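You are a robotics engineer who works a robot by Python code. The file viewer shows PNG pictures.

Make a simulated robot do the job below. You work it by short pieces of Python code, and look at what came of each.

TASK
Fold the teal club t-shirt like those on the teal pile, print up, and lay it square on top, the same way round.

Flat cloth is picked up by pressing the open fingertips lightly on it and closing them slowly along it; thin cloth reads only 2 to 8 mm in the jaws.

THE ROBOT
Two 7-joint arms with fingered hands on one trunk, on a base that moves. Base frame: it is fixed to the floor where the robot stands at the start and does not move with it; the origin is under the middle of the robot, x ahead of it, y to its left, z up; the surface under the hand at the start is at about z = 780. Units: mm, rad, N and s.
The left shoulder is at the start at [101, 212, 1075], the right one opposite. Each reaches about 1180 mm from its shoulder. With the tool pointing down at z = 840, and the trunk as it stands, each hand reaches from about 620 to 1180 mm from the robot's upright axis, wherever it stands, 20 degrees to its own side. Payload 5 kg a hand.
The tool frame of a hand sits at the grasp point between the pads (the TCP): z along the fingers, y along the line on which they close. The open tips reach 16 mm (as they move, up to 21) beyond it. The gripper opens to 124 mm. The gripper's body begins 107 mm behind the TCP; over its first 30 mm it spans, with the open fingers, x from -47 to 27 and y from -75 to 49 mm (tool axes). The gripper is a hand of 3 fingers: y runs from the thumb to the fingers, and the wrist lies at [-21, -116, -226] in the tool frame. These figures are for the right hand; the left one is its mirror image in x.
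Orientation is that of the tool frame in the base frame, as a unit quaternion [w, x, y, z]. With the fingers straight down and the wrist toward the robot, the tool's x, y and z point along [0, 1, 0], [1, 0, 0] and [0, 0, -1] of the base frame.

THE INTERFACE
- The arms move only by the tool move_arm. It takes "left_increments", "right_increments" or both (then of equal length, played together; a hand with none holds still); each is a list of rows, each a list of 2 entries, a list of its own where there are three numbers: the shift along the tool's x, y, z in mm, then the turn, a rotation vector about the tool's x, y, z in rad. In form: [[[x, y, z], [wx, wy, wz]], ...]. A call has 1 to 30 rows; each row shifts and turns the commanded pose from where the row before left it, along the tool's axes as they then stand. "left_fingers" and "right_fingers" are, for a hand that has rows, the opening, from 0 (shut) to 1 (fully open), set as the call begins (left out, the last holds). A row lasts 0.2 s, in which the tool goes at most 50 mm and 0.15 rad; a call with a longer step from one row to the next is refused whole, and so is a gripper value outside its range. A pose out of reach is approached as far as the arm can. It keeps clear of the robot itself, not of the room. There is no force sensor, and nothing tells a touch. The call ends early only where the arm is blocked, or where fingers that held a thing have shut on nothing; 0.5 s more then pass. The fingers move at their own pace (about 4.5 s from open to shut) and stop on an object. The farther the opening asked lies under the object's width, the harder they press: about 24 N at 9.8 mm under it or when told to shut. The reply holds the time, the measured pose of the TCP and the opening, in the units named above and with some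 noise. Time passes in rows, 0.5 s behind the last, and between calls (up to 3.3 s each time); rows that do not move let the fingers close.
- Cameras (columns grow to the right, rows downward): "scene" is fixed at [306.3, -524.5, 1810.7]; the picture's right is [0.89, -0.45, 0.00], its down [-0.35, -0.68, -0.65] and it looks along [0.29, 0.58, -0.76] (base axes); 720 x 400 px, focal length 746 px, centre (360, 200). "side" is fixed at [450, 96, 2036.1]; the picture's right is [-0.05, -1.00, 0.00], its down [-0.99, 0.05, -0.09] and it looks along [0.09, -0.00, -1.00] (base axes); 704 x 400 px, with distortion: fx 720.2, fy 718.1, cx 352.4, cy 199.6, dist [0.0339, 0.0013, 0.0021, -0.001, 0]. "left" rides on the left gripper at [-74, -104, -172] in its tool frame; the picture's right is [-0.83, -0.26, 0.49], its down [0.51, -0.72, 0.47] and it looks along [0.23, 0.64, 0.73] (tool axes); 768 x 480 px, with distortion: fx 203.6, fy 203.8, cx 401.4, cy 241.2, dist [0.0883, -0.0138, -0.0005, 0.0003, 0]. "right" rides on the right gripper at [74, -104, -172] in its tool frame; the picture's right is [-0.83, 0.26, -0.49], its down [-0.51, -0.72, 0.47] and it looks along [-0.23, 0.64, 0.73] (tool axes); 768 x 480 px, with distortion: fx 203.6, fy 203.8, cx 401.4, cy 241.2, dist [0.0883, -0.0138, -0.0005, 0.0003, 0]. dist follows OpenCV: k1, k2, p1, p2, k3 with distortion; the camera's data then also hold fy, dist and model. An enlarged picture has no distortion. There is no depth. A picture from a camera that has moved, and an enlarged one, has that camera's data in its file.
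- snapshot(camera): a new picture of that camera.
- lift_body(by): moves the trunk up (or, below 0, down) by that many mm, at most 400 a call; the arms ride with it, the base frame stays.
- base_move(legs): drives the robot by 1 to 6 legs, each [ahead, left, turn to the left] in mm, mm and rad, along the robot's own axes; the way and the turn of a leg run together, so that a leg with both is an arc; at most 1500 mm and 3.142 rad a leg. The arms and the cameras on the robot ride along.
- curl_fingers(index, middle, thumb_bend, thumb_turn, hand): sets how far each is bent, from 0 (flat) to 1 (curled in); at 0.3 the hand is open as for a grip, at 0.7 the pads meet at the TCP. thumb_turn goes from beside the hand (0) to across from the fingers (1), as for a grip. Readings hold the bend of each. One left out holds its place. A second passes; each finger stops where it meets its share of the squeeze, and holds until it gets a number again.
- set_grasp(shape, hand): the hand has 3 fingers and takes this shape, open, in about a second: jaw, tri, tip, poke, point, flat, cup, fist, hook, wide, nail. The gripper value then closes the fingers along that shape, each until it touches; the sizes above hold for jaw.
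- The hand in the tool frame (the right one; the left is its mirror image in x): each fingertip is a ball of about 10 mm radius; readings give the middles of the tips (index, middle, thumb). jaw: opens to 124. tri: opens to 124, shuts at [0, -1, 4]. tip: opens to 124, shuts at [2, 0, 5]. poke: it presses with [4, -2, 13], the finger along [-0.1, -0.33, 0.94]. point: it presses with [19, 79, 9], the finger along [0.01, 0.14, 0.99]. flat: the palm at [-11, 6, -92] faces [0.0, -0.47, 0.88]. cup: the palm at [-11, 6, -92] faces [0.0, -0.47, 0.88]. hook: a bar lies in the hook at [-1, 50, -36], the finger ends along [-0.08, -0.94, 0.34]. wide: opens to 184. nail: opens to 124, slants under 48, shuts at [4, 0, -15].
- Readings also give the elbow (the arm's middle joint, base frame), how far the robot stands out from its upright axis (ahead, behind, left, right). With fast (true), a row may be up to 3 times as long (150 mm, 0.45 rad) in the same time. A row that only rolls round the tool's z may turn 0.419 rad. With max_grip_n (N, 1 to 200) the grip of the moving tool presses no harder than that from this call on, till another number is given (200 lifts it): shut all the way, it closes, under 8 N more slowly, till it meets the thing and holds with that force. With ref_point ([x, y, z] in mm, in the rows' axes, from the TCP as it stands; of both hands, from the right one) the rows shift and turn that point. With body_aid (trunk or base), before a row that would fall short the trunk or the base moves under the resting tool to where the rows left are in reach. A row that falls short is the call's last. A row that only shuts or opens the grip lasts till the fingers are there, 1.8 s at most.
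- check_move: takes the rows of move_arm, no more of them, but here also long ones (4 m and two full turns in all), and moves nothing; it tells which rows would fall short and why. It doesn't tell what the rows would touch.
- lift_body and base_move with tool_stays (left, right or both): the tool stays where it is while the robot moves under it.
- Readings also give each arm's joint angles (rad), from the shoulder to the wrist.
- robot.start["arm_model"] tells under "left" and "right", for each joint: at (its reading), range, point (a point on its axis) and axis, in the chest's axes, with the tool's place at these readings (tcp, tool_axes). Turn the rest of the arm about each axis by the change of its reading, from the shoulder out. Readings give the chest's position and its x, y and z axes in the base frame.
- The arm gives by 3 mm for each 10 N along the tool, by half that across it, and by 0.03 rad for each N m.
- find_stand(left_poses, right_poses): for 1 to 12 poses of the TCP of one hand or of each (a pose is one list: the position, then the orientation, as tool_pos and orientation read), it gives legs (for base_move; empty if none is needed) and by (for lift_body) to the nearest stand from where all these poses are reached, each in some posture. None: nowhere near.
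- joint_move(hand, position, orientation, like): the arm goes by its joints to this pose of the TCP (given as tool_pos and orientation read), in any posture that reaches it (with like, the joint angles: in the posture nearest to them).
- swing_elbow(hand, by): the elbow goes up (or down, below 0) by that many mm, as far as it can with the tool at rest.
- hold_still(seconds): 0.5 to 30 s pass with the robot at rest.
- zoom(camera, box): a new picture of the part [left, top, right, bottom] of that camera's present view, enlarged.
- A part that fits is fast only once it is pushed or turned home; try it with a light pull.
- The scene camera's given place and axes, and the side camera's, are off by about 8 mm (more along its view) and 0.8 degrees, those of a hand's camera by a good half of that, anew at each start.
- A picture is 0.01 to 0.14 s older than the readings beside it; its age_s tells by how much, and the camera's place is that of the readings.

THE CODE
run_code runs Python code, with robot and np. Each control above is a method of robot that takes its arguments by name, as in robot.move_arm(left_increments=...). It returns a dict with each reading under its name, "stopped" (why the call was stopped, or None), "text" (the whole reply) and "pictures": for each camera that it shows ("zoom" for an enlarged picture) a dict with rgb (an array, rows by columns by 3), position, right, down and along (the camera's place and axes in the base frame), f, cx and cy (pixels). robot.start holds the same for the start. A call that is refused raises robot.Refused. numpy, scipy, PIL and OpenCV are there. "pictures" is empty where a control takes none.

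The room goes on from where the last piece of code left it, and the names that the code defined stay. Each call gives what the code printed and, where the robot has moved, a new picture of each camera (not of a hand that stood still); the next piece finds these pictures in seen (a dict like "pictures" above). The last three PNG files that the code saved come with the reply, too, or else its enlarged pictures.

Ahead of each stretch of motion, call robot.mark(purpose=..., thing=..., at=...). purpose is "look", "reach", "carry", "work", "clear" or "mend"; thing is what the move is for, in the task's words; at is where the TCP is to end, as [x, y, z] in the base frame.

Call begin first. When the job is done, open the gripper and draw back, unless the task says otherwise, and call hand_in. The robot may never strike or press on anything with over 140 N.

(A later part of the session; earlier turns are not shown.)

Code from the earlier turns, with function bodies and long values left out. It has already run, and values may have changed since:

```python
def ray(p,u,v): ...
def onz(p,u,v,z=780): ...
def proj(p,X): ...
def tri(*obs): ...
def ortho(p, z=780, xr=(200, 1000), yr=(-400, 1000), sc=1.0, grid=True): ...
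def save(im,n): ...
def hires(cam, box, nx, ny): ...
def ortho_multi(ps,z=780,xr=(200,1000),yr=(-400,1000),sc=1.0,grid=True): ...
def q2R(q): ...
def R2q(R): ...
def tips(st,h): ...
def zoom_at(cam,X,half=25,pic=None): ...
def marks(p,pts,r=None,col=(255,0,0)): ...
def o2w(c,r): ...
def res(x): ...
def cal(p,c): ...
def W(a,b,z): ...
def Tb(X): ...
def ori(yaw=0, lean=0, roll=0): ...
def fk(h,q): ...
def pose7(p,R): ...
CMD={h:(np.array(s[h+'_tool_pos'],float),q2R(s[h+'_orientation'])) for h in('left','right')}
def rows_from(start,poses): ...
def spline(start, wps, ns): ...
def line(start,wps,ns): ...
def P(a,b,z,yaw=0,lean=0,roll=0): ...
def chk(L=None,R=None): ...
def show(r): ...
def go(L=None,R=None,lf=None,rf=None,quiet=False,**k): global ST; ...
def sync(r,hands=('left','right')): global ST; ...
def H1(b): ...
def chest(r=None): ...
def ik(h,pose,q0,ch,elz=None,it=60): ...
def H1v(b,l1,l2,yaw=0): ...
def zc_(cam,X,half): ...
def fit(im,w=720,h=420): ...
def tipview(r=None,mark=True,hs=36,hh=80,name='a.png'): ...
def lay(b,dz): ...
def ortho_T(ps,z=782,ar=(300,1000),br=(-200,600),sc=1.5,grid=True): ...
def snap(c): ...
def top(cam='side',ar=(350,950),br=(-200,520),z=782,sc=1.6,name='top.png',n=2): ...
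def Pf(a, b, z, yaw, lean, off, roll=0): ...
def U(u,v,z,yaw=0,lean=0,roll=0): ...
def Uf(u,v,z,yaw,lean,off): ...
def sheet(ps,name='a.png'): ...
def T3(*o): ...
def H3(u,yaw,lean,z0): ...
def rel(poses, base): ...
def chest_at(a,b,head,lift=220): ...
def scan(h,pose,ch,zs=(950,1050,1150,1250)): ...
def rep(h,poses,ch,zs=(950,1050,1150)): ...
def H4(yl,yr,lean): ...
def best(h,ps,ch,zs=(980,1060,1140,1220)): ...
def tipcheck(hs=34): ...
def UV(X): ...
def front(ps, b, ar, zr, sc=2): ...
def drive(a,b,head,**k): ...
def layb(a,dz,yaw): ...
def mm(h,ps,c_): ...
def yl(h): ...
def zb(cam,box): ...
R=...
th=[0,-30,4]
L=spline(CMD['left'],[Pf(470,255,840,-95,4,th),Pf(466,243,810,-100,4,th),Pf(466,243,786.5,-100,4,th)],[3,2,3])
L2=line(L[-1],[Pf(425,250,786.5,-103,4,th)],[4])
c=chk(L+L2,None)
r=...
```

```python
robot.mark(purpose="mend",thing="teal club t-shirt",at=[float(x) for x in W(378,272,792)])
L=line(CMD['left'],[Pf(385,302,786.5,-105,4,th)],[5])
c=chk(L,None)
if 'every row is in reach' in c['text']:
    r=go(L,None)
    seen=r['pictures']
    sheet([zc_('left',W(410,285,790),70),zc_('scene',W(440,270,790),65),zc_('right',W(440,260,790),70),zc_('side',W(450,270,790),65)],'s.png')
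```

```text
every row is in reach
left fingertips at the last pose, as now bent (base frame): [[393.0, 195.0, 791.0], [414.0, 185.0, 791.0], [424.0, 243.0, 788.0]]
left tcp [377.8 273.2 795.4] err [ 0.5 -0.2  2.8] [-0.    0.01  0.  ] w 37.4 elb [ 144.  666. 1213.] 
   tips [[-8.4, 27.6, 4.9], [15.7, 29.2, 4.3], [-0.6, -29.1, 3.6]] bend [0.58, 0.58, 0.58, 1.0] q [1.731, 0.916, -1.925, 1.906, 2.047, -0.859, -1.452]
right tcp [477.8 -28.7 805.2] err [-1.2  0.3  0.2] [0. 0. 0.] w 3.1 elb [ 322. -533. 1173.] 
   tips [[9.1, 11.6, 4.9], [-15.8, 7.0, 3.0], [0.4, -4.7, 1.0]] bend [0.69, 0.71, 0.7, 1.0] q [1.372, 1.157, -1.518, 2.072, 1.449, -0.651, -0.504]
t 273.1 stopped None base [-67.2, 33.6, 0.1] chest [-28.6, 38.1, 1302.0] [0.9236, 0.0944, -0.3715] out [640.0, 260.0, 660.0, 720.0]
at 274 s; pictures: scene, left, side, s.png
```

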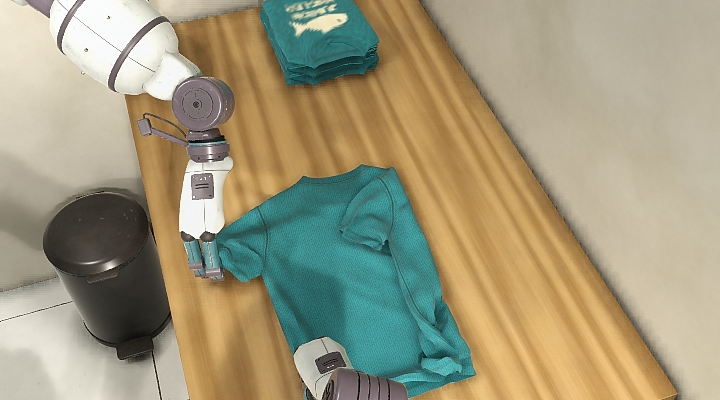

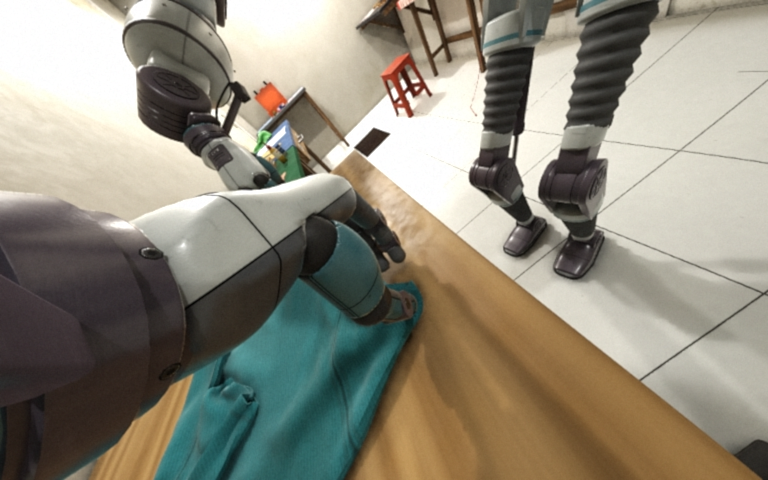

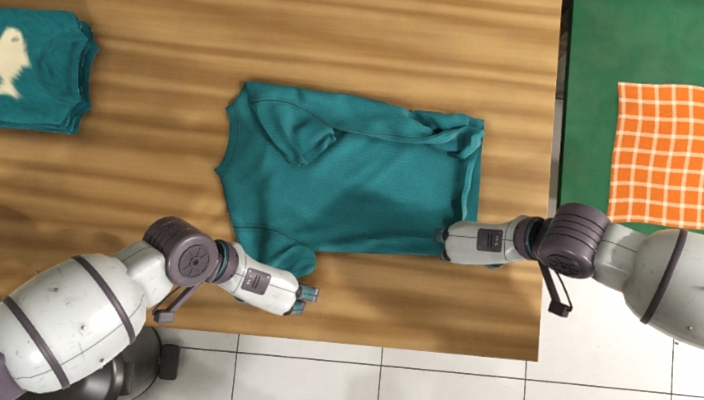

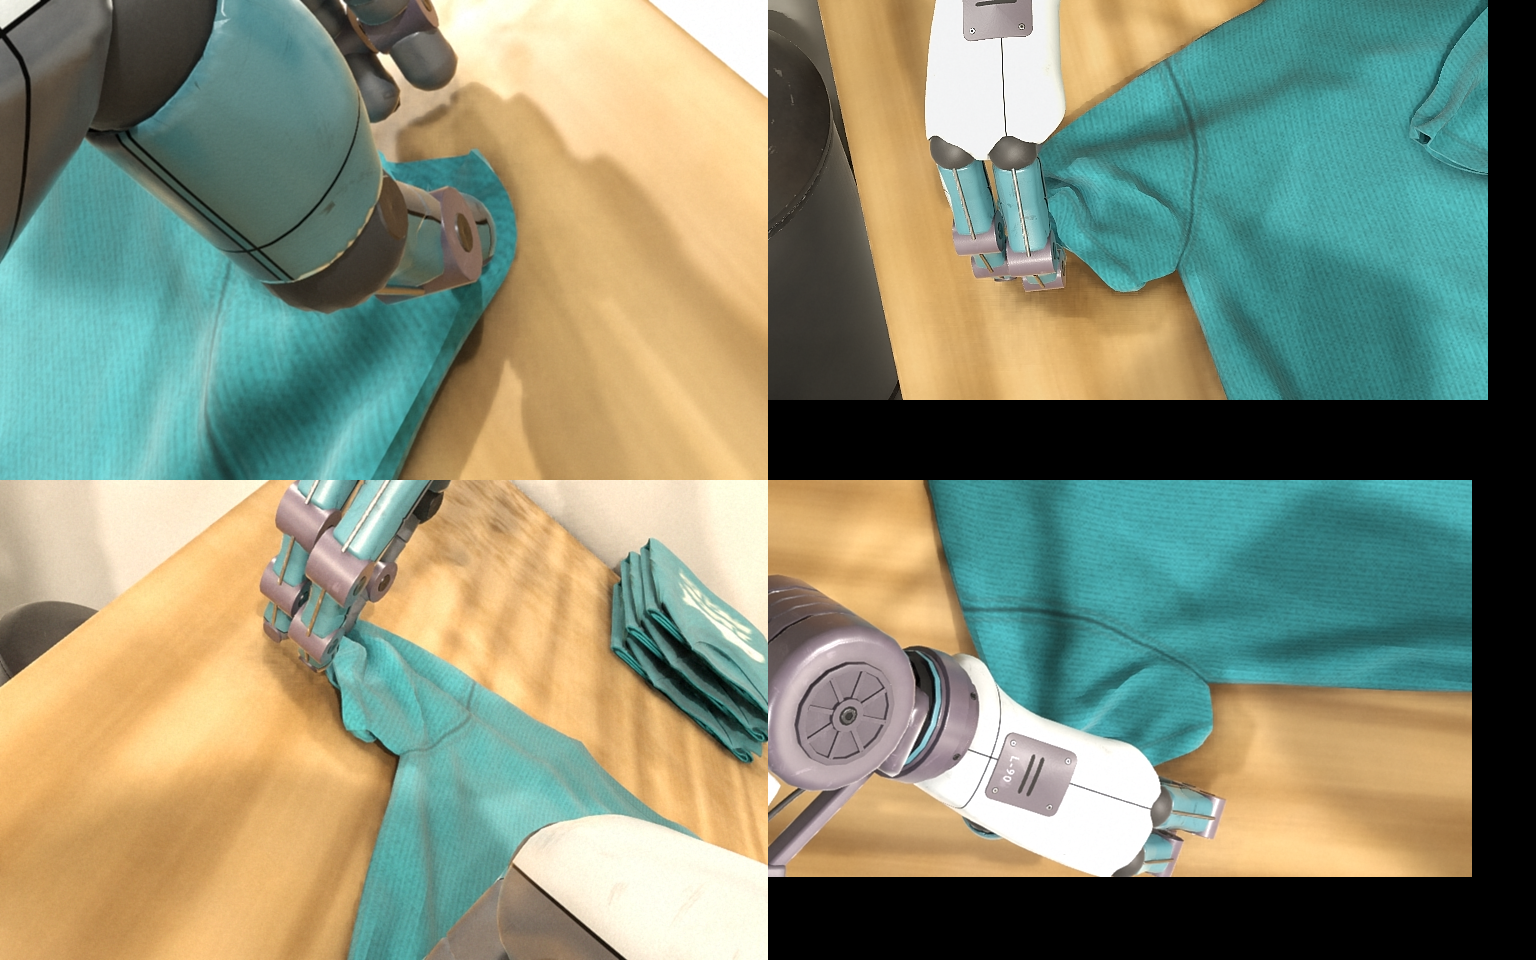

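```python
robot.mark(purpose="reach",thing="teal club t-shirt",at=[float(x) for x in W(402,277,822)])
L=spline(CMD['left'],[P(380,275,815,-98,3),P(400,278,824,-62,1.5)],[2,5])
r=go(L,None,lf=0.25)
seen=r['pictures']
sheet([zc_('left',W(410,275,790),60),zc_('scene',W(420,270,790),55),zc_('right',W(420,260,790),60),zc_('side',W(430,270,790),55)],'s.png')
top(ar=(340,800),br=(-100,480),sc=2,name='t.png')
```

```text
left tcp [398.7 278.6 825.8] err [-1.3  0.6  1.8] [-0.   -0.    0.01] w 33.6 elb [ 107.  689. 1262.] 
   tips [[-7.8, 25.2, 4.0], [14.9, 25.5, 4.4], [0.2, -26.5, 2.9]] bend [0.6, 0.6, 0.59, 1.0] q [1.894, 1.014, -2.11, 2.108, 1.433, -0.435, -0.309]
right tcp [478.  -28.4 805.3] err [-1.   0.6  0.3] [0. 0. 0.] w 3.1 elb [ 323. -531. 1174.] 
   tips [[9.1, 11.6, 4.9], [-15.8, 7.0, 3.0], [0.4, -4.7, 1.0]] bend [0.69, 0.71, 0.7, 1.0] q [1.368, 1.154, -1.52, 2.068, 1.449, -0.648, -0.506]
t 277.0 stopped None base [-67.2, 33.6, 0.1] chest [-28.9, 38.2, 1303.6] [0.9247, 0.0945, -0.3688] out [580.0, 260.0, 690.0, 720.0]
at 279 s; pictures: scene, left, side, s.png, t.png
```

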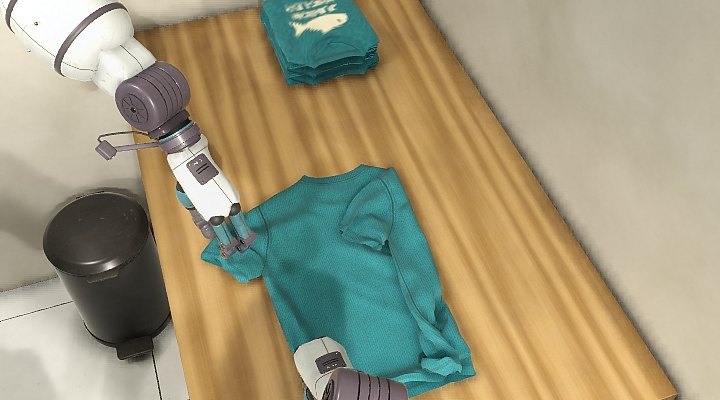

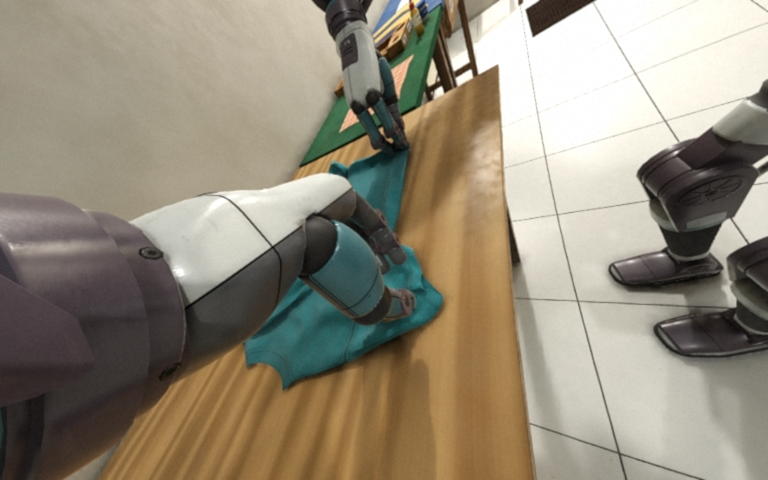

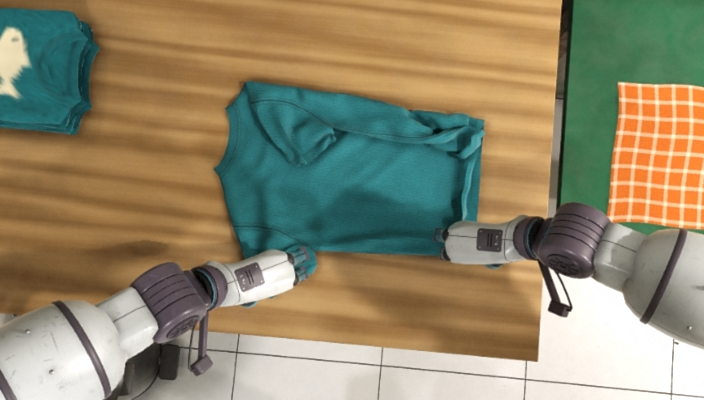

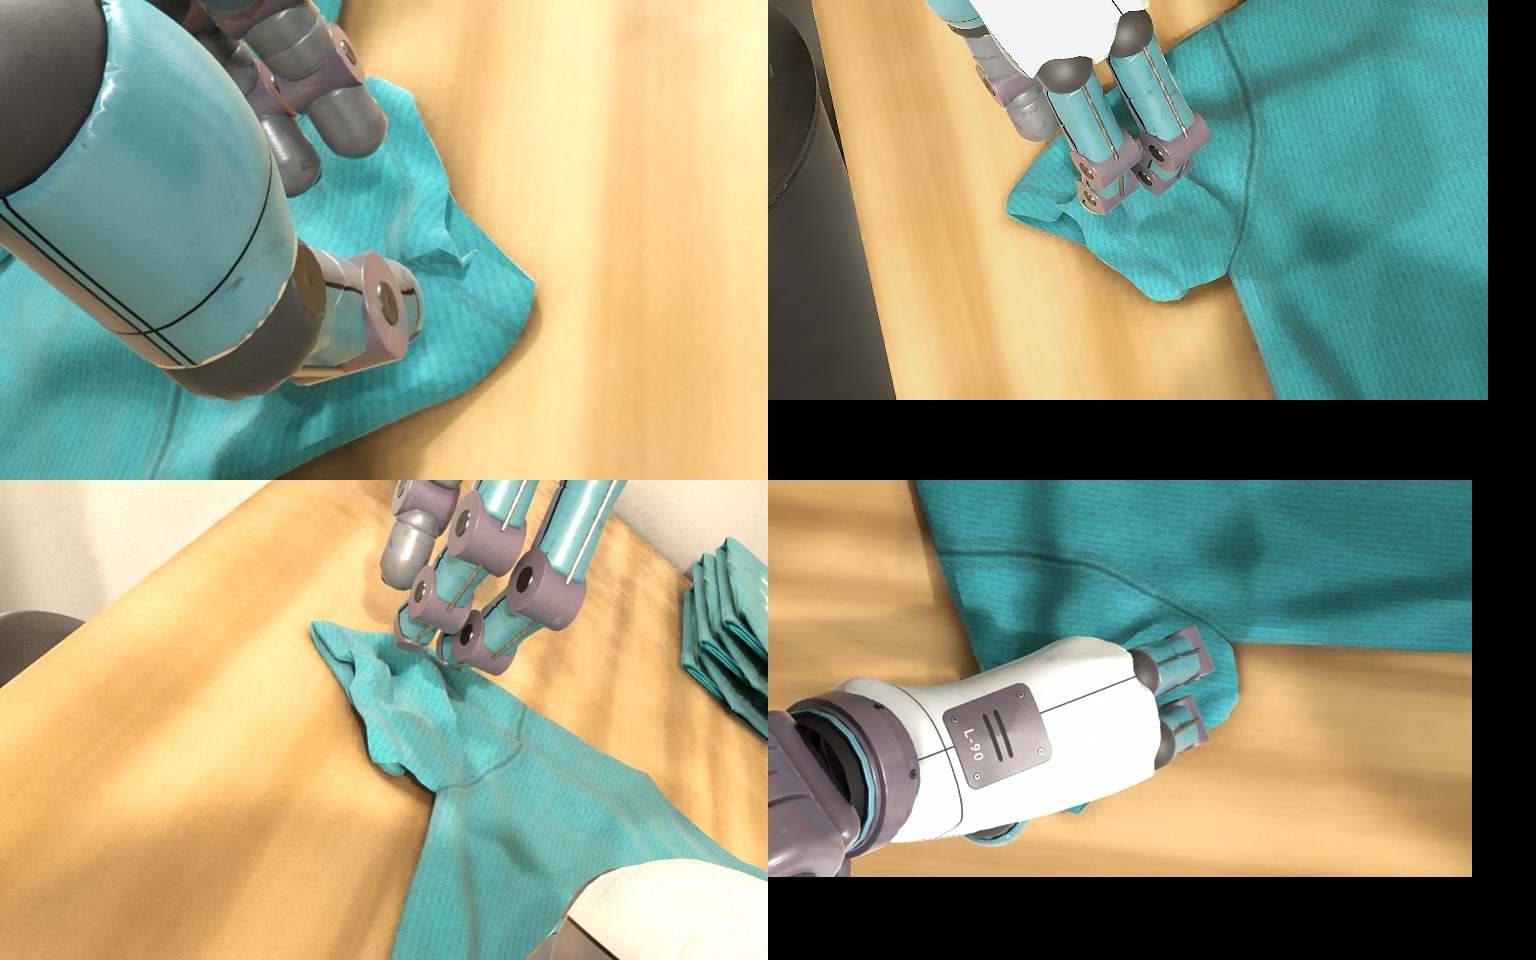

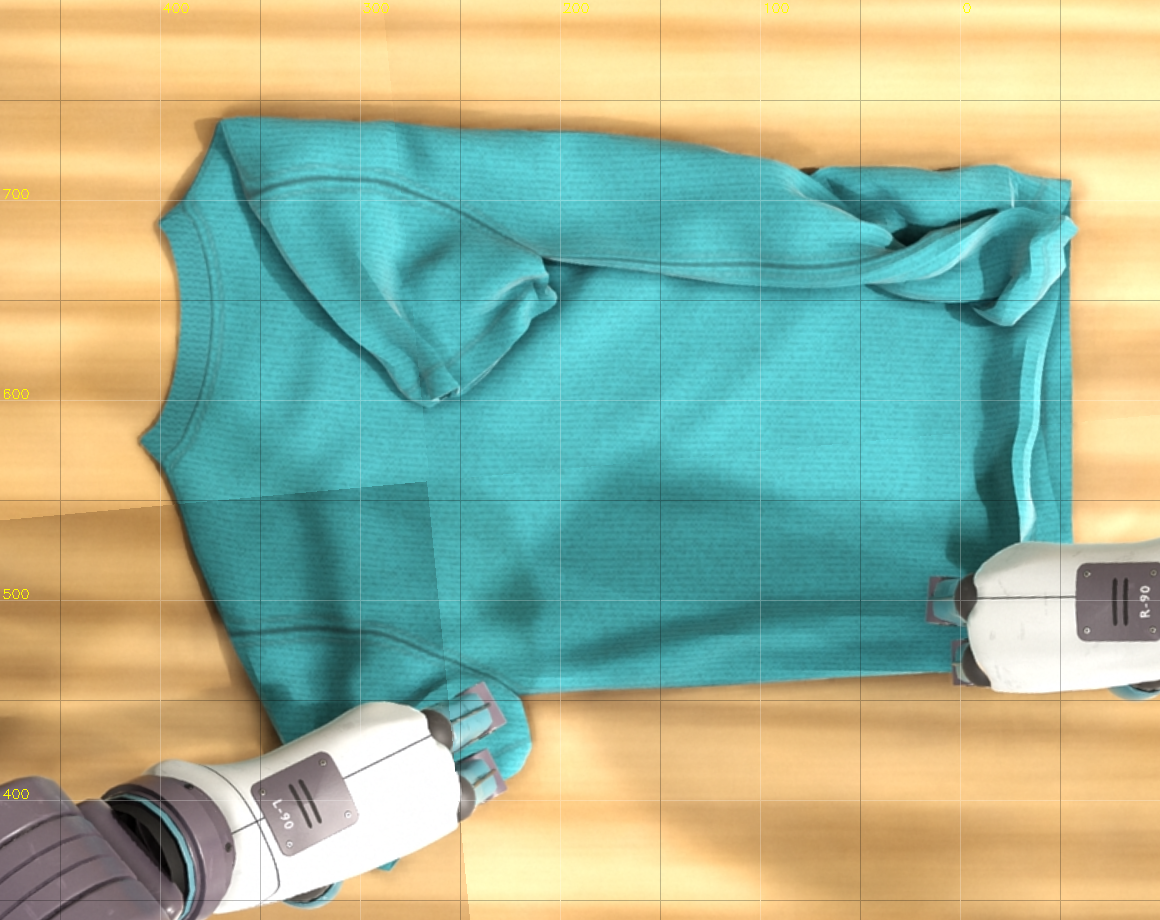

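```python
robot.mark(purpose="reach",thing="teal club t-shirt",at=[float(x) for x in W(392,269,789)])
L=spline(CMD['left'],[P(393,270,803,-62,1.5),P(392,269,789,-62,1.5)],[2,2])
r=go(L,None,lf=0.24)
robot.mark(purpose="work",thing="teal club t-shirt",at=[float(x) for x in W(430,268,848)])
L=spline(CMD['left'],[P(392,269,789,-62,1.5)],[8])
r=go(L,None,lf=0.0,quiet=True)
L=spline(CMD['left'],[P(396,269,812,-62,1.5),P(430,268,848,-66,1.5,-8)],[2,2])
r=go(L,None)
seen=r['pictures']
sheet([zc_('left',W(430,268,825),60),zc_('scene',W(440,270,815),60),zc_('right',W(440,260,815),70),zc_('side',W(450,270,800),65)],'s.png')
```

```text
left tcp [391.2 269.5 793. ] err [-0.8  0.5  4. ] [ 0.   -0.    0.01] w 31.2 elb [ 116.  683. 1242.] 
   tips [[-8.0, 25.0, 4.4], [14.6, 25.3, 3.7], [-0.2, -25.5, 2.9]] bend [0.61, 0.61, 0.6, 1.0] q [1.824, 0.988, -2.107, 2.086, 1.326, -0.403, -0.241]
right tcp [477.6 -28.7 805.2] err [-1.4  0.3  0.2] [0. 0. 0.] w 3.1 elb [ 323. -531. 1174.] 
   tips [[9.1, 11.6, 4.9], [-15.8, 7.0, 3.0], [0.4, -4.7, 1.0]] bend [0.69, 0.71, 0.7, 1.0] q [1.368, 1.154, -1.52, 2.068, 1.449, -0.648, -0.508]
t 280.3 stopped None base [-67.2, 33.6, 0.1] chest [-29.4, 38.0, 1303.5] [0.9249, 0.0946, -0.3682] out [570.0, 260.0, 690.0, 720.0]
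left tcp [428.6 268.5 849.3] err [-1.4  0.5  1.3] [ 0.   -0.    0.01] w 0.0 elb [ 141.  675. 1265.] 
   tips [[-4.9, 3.3, 5.0], [15.8, 4.6, 4.6], [3.3, -7.7, 3.9]] bend [0.7, 0.71, 0.7, 1.0] q [1.901, 0.941, -2.032, 1.977, 1.89, -0.576, -0.644]
right tcp [478.3 -28.4 805. ] err [-0.7  0.6  0. ] [0. 0. 0.] w 3.1 elb [ 323. -531. 1173.] 
   tips [[9.1, 11.6, 4.9], [-15.8, 7.0, 3.0], [0.4, -4.7, 1.0]] bend [0.69, 0.71, 0.7, 1.0] q [1.37, 1.155, -1.518, 2.07, 1.449, -0.649, -0.506]
t 285.5 stopped None base [-67.1, 33.6, 0.1] chest [-28.0, 38.0, 1302.9] [0.9241, 0.0946, -0.3703] out [640.0, 260.0, 670.0, 720.0]
at 286 s; pictures: scene, left, side, s.png
```

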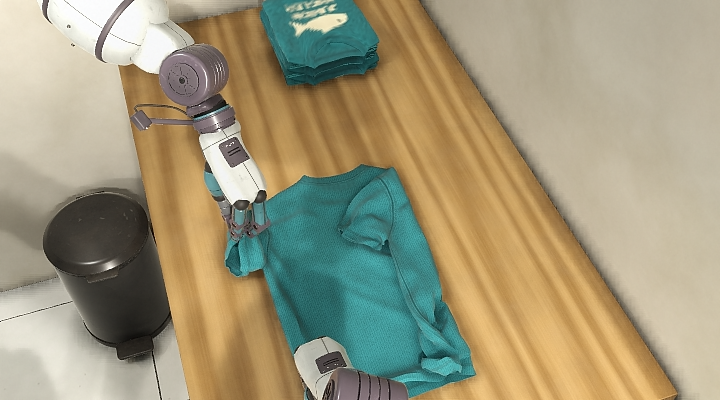

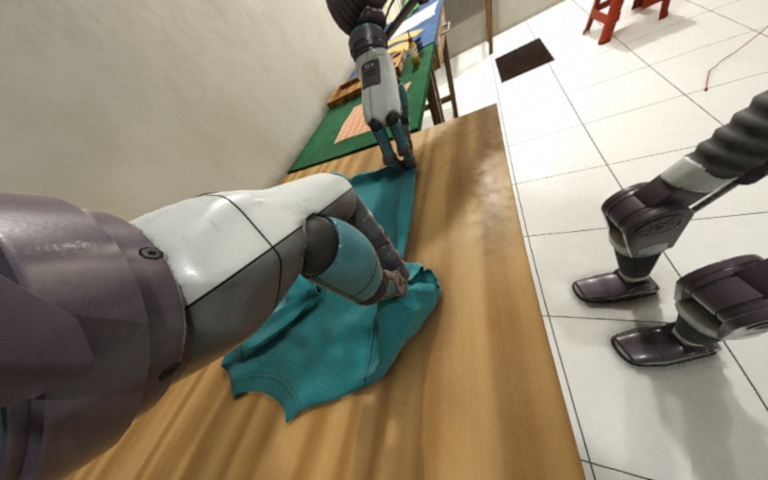

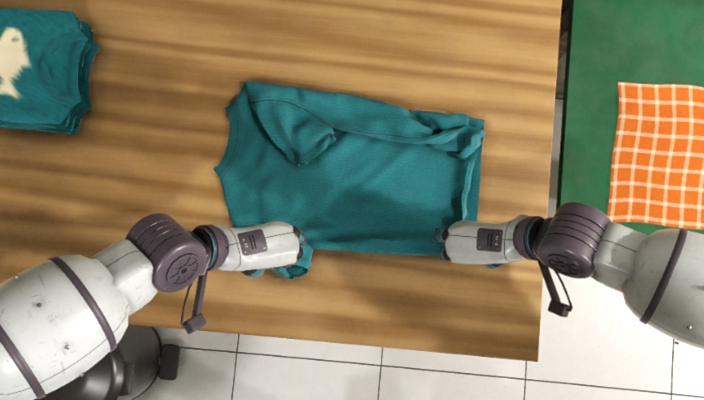

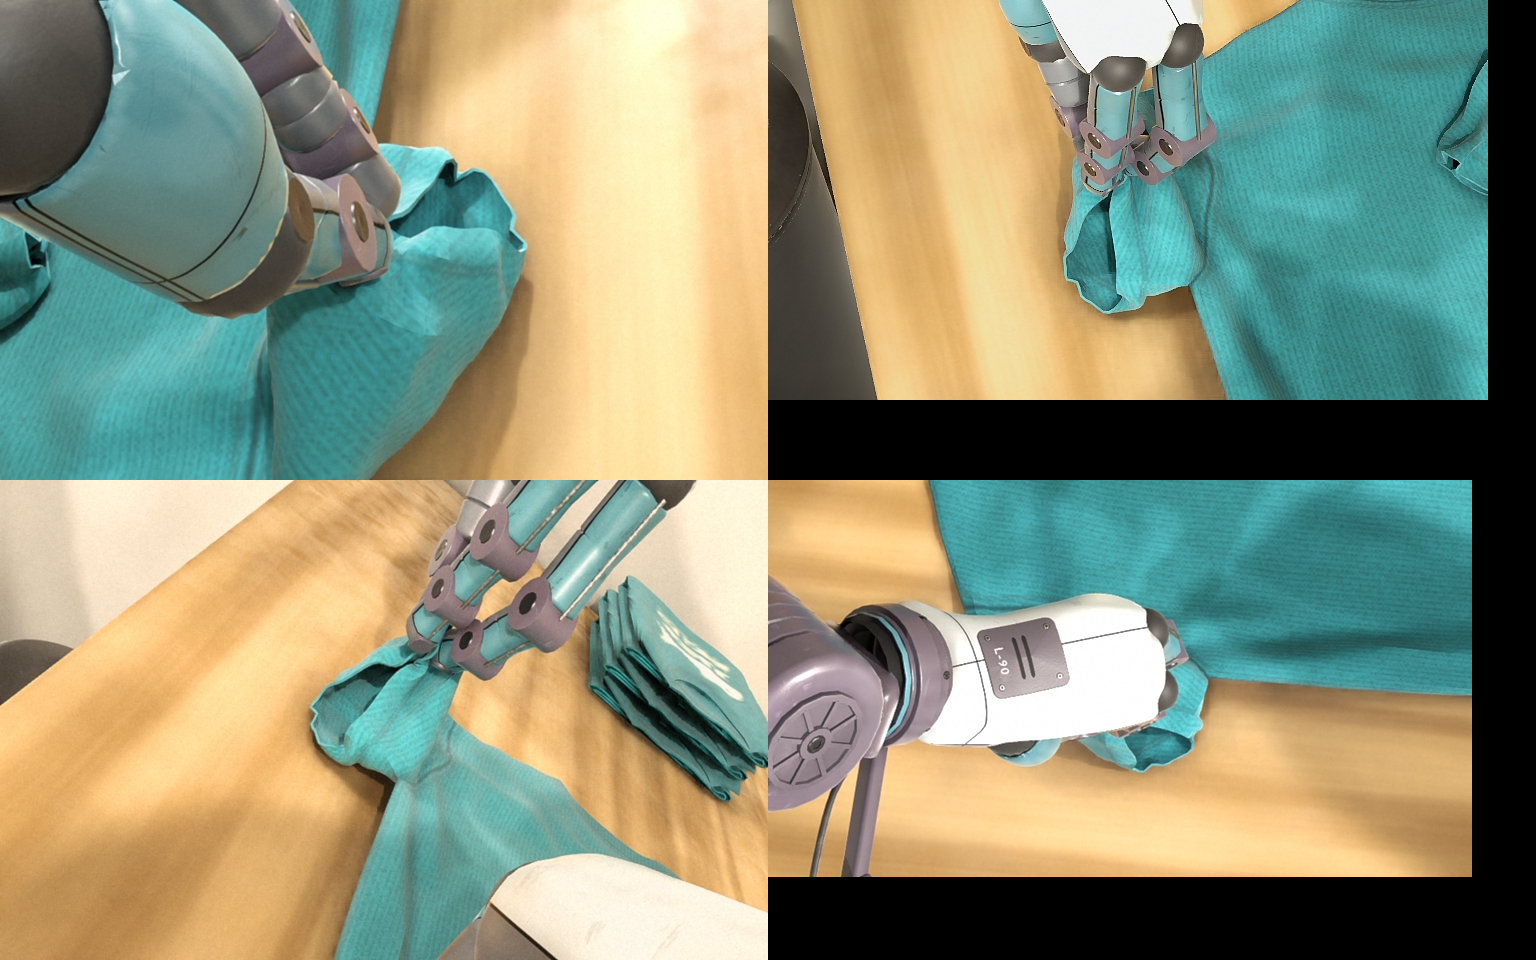

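```python
print(Tb(CMD['left'][0]),Tb(CMD['right'][0]))
robot.mark(purpose="work",thing="teal club t-shirt",at=[float(x) for x in W(640,268,826)])
L=spline(CMD['left'],[P(485,268,878,-70,1.5,-18),P(555,268,882,-72,1.5,-26),P(612,268,855,-72,1.5,-30),P(640,268,826,-72,1.5,-28)],[3,3,3,3])
R=spline(CMD['right'],[P(486,-29,818,88,1.5,10),P(512,-29,833,88,1.5,26),P(542,-29,830,88,1.5,36),P(560,-29,818,88,1.5,36)],[3,3,3,3])
c=chk(L,R)
if 'every row is in reach' in c['text']:
    r=go(L,R)
    seen=r['pictures']
    top(ar=(440,820),br=(-100,480),sc=2,name='t.png')
    sheet([zc_('left',W(600,286,800),90),zc_('right',W(550,-29,800),70),zc_('scene',W(600,290,800),90),zc_('scene',W(600,0,800),90)],'s.png')
```

```text
[430. 268. 848.] [479. -29. 805.]
every row is in reach
left fingertips at the last pose, as now bent (base frame): [[665.0, 169.0, 826.0], [683.0, 171.0, 816.0], [670.0, 181.0, 823.0]]
right fingertips at the last pose, as now bent (base frame): [[541.0, -95.0, 820.0], [561.0, -103.0, 807.0], [547.0, -113.0, 817.0]]
left tcp [638.4 267.4 827.6] err [-1.6 -0.6  1.6] [0.   0.01 0.  ] w 0.0 elb [ 317.  506. 1179.] 
   tips [[-4.9, 3.3, 5.0], [15.7, 4.2, 5.4], [2.3, -8.2, 3.1]] bend [0.7, 0.71, 0.7, 1.0] q [1.705, 0.419, -1.785, 0.939, 2.429, -1.255, -1.101]
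right tcp [558.6 -28.8 817.8] err [-1.4  0.2 -0.2] [-0.01 -0.   -0.  ] w 2.4 elb [ 396. -440. 1136.] 
   tips [[8.9, 10.3, 5.3], [-15.8, 7.0, 3.0], [0.4, -4.7, 1.0]] bend [0.7, 0.71, 0.7, 1.0] q [1.421, 0.899, -1.447, 1.456, 2.218, -1.189, -0.829]
t 288.9 stopped None base [-67.2, 33.7, 0.1] chest [-29.3, 38.4, 1303.4] [0.9247, 0.0945, -0.3687] out [920.0, 260.0, 460.0, 650.0]
at 289 s; pictures: scene, right, left, side, t.png, s.png
```

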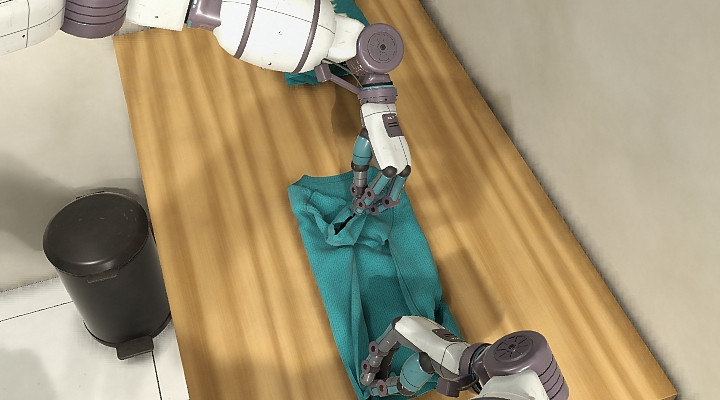

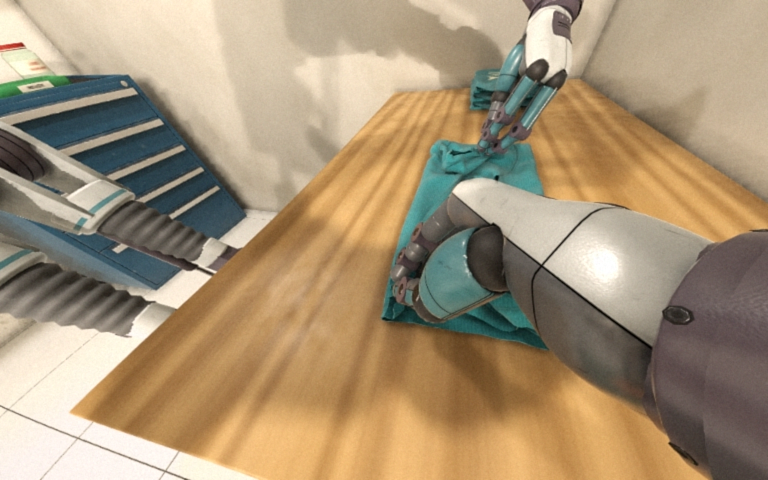

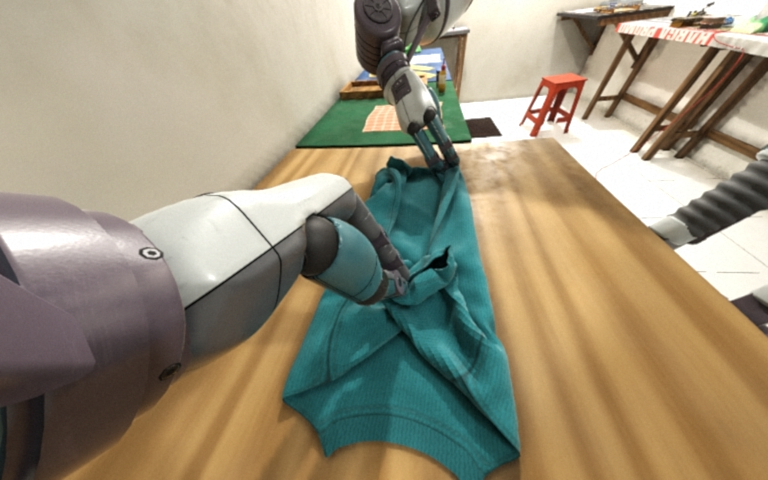

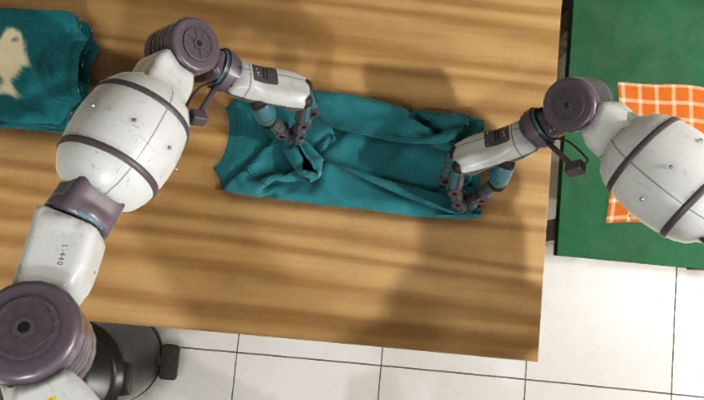

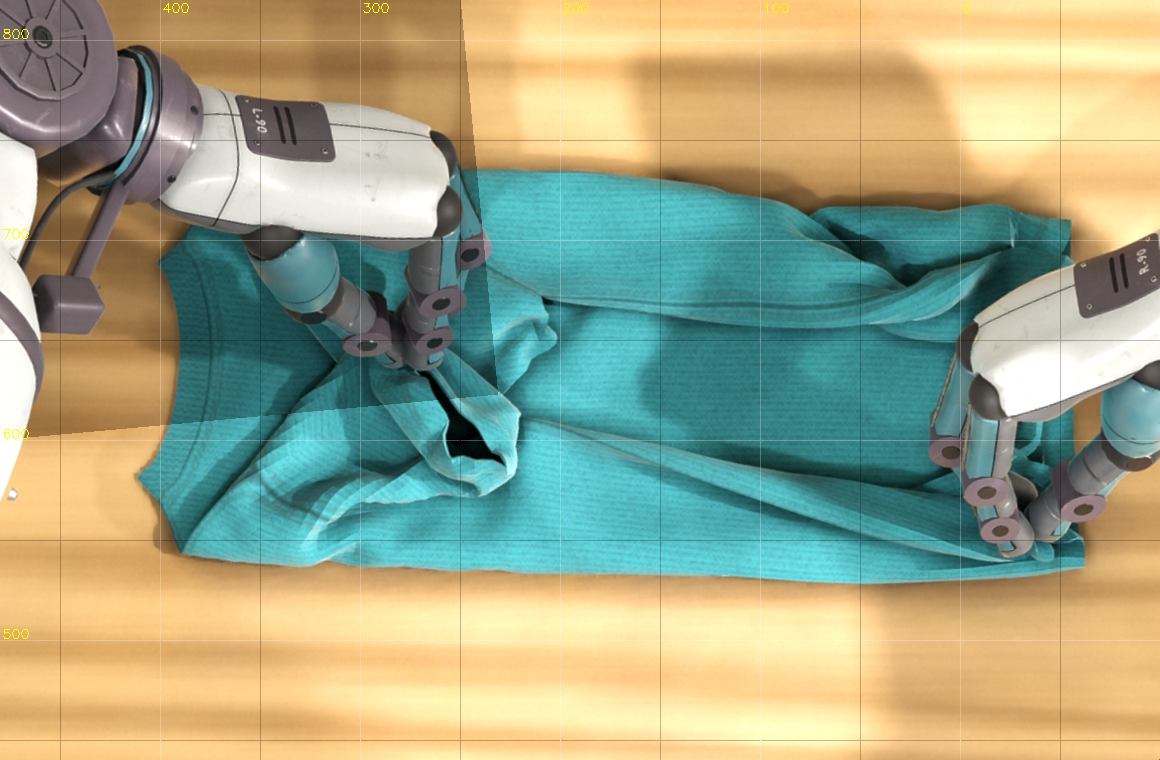

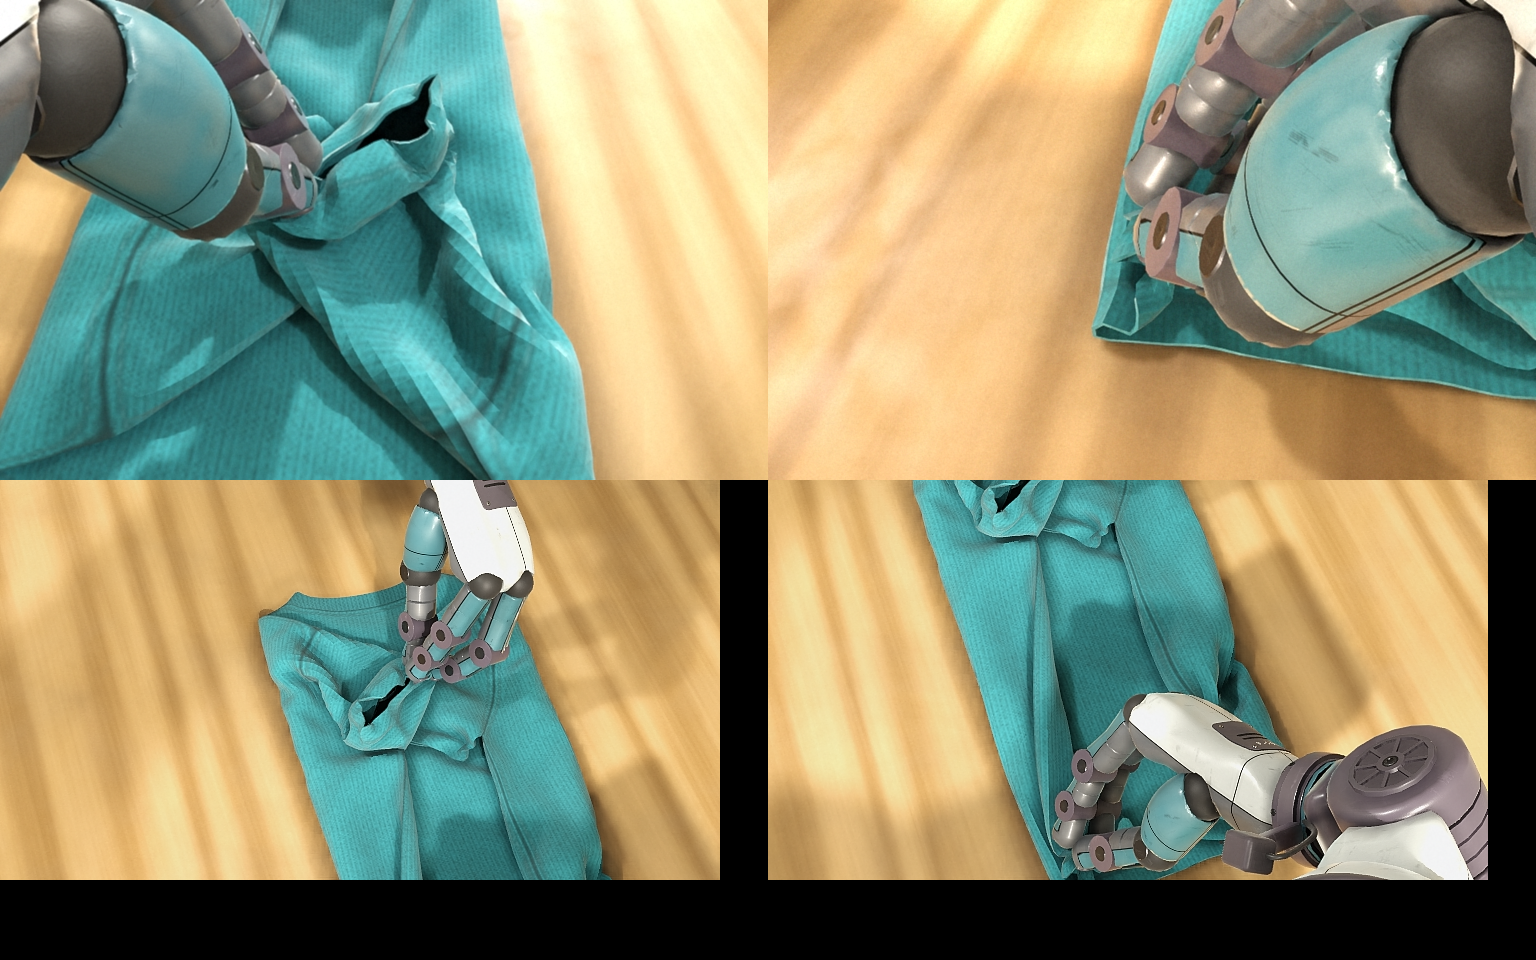

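```python
robot.mark(purpose="work",thing="teal club t-shirt",at=[float(x) for x in W(660,266,810)])
L=spline(CMD['left'],[P(652,267,817,-72,1.5,-28),P(660,266,810,-72,1.5,-28)],[2,2])
R=spline(CMD['right'],[P(571,-30,814,88,1.5,36),P(580,-31,811,88,1.5,36)],[2,2])
r=go(L,R)
seen=r['pictures']
top(ar=(440,820),br=(-100,480),sc=2,name='t.png')
sheet([zc_('left',W(620,270,800),70),zc_('right',W(565,-35,795),50),zc_('scene',W(620,270,800),70),zc_('scene',W(580,0,800),70)],'s.png')
```

```text
left tcp [659.7 265.6 812.1] err [-0.3 -0.4  2.1] [0. 0. 0.] w 0.0 elb [ 332.  474. 1164.] 
   tips [[-4.9, 3.3, 5.0], [15.7, 4.2, 5.4], [2.3, -8.2, 3.1]] bend [0.7, 0.71, 0.7, 1.0] q [1.674, 0.342, -1.765, 0.787, 2.428, -1.306, -1.15]
right tcp [578.8 -30.9 811.5] err [-1.2  0.1  0.5] [-0.01 -0.   -0.  ] w 0.7 elb [ 403. -427. 1130.] 
   tips [[9.1, 6.4, 3.8], [-16.1, 7.1, 3.4], [-0.2, -3.8, 0.6]] bend [0.71, 0.71, 0.71, 1.0] q [1.421, 0.866, -1.435, 1.379, 2.222, -1.223, -0.86]
t 290.3 stopped None base [-67.1, 33.6, 0.1] chest [-28.8, 38.2, 1303.4] [0.9246, 0.0945, -0.369] out [940.0, 260.0, 430.0, 640.0]
at 291 s; pictures: scene, right, left, side, t.png, s.png
```

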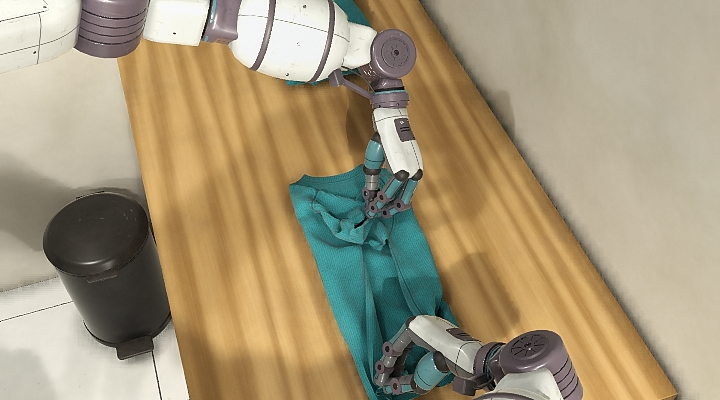

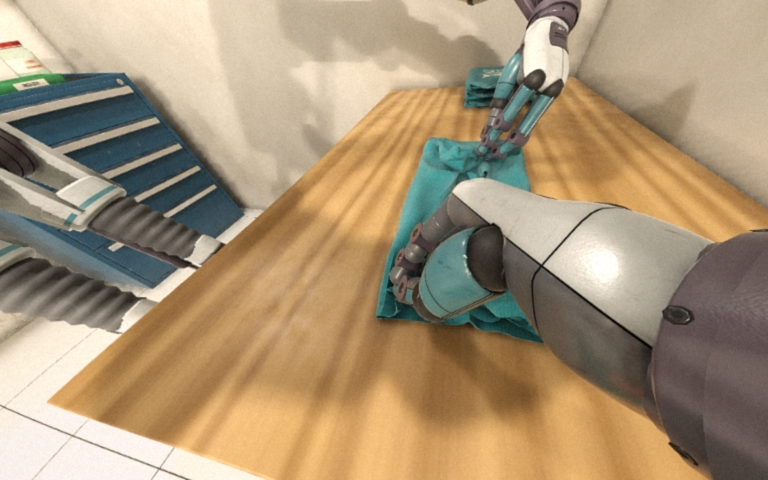

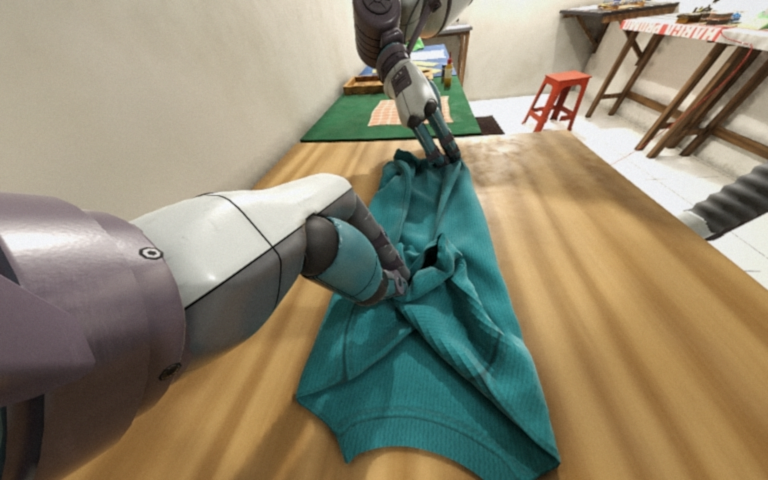

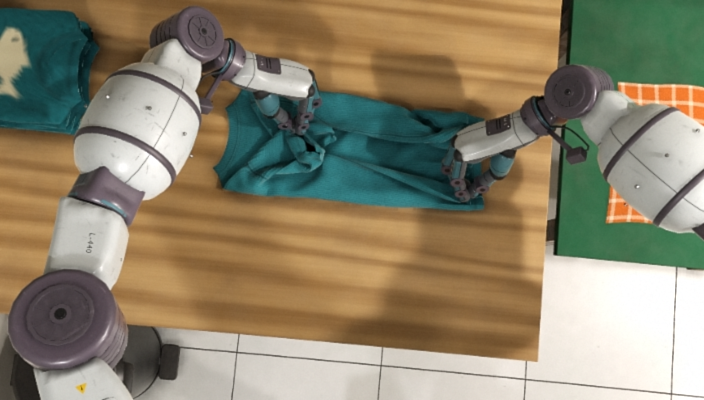

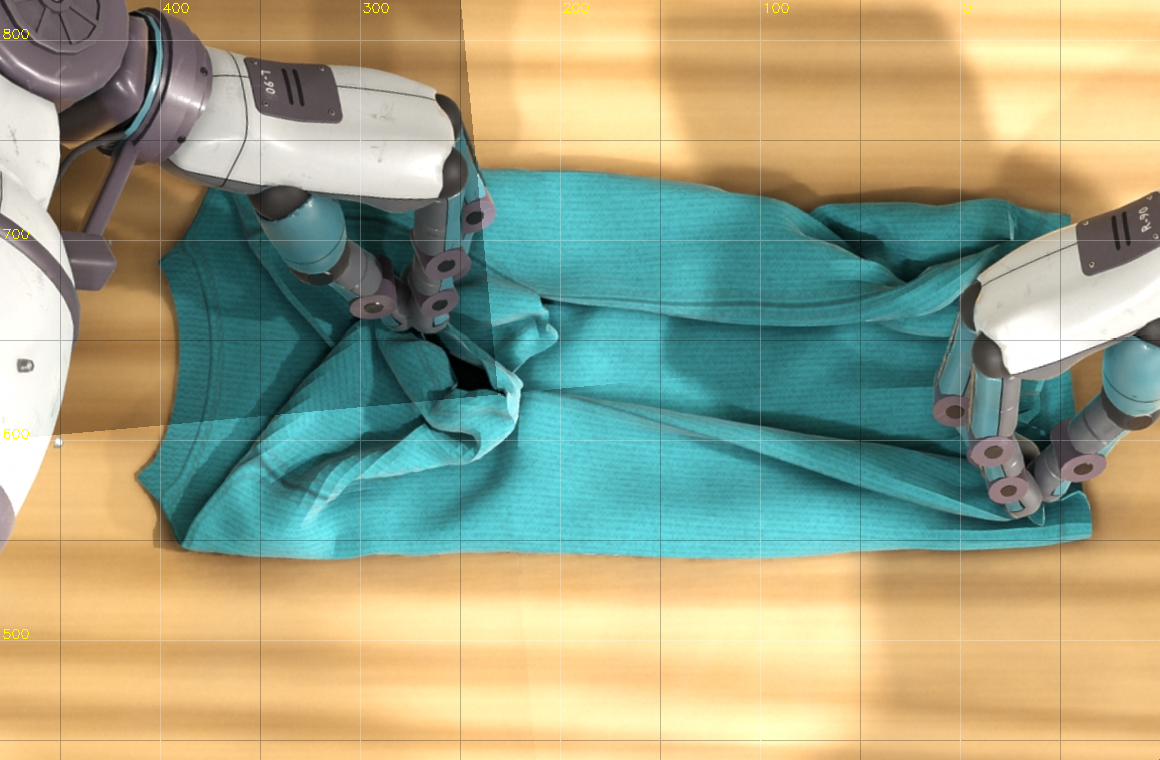

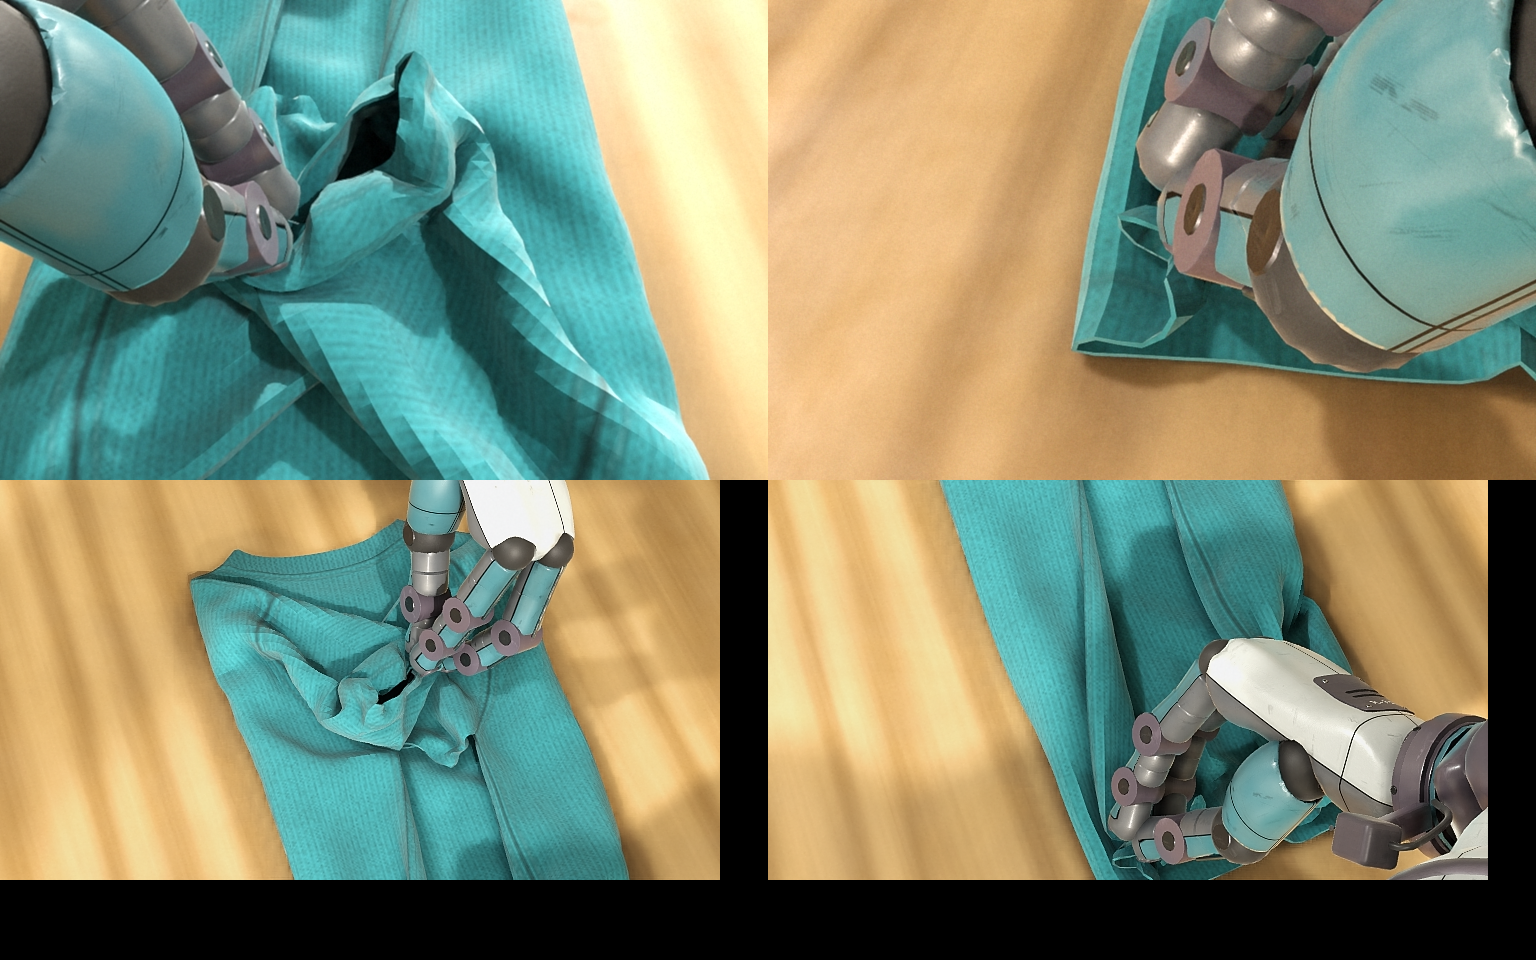

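```python
robot.mark(purpose="clear",thing="teal club t-shirt",at=[float(x) for x in W(640,268,855)])
L=spline(CMD['left'],[P(660,266,810,-72,1.5,-28)],[3])
R=spline(CMD['right'],[P(556,-31,811,88,1.5,32)],[3])
r=go(L,R,quiet=True)
L=spline(CMD['left'],[P(660,266,810,-72,1.5,-28),P(668,266,828,-72,1.5,-22),P(655,275,858,-72,1.5,-8)],[5,2,3])
R=spline(CMD['right'],[P(556,-31,811,88,1.5,32),P(566,-31,828,88,1.5,26),P(585,-45,858,88,1.5,8)],[5,2,3])
r=go(L,R,lf=0.25,rf=0.25)
seen=r['pictures']
top(ar=(440,820),br=(-100,480),sc=2,name='t.png')
sheet([zc_('left',W(620,270,800),70),zc_('right',W(600,-35,795),70),zc_('scene',W(620,270,800),70),zc_('scene',W(600,0,800),70)],'s.png')
```

```text
left tcp [653.2 274.2 860.3] err [-1.8 -0.8  2.3] [-0.    0.01  0.  ] w 31.0 elb [ 280.  567. 1224.] 
   tips [[-8.7, 24.7, 4.7], [15.8, 25.2, 5.2], [0.0, -25.7, 3.6]] bend [0.6, 0.6, 0.6, 1.0] q [1.796, 0.572, -1.799, 1.278, 2.232, -0.923, -1.077]
right tcp [583.1 -45.5 858.1] err [-1.9 -0.5  0.1] [-0.    0.    0.01] w 30.0 elb [ 359. -502. 1183.] 
   tips [[7.7, 25.5, 4.9], [-15.4, 25.1, 4.9], [0.4, -26.1, 4.4]] bend [0.6, 0.6, 0.6, 1.0] q [1.478, 1.073, -1.435, 1.778, 1.876, -0.89, -0.782]
t 295.3 stopped None base [-67.3, 33.6, 0.1] chest [-29.9, 38.0, 1303.3] [0.9248, 0.0945, -0.3684] out [870.0, 260.0, 530.0, 700.0]
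at 295 s; pictures: scene, right, left, side, t.png, s.png
```

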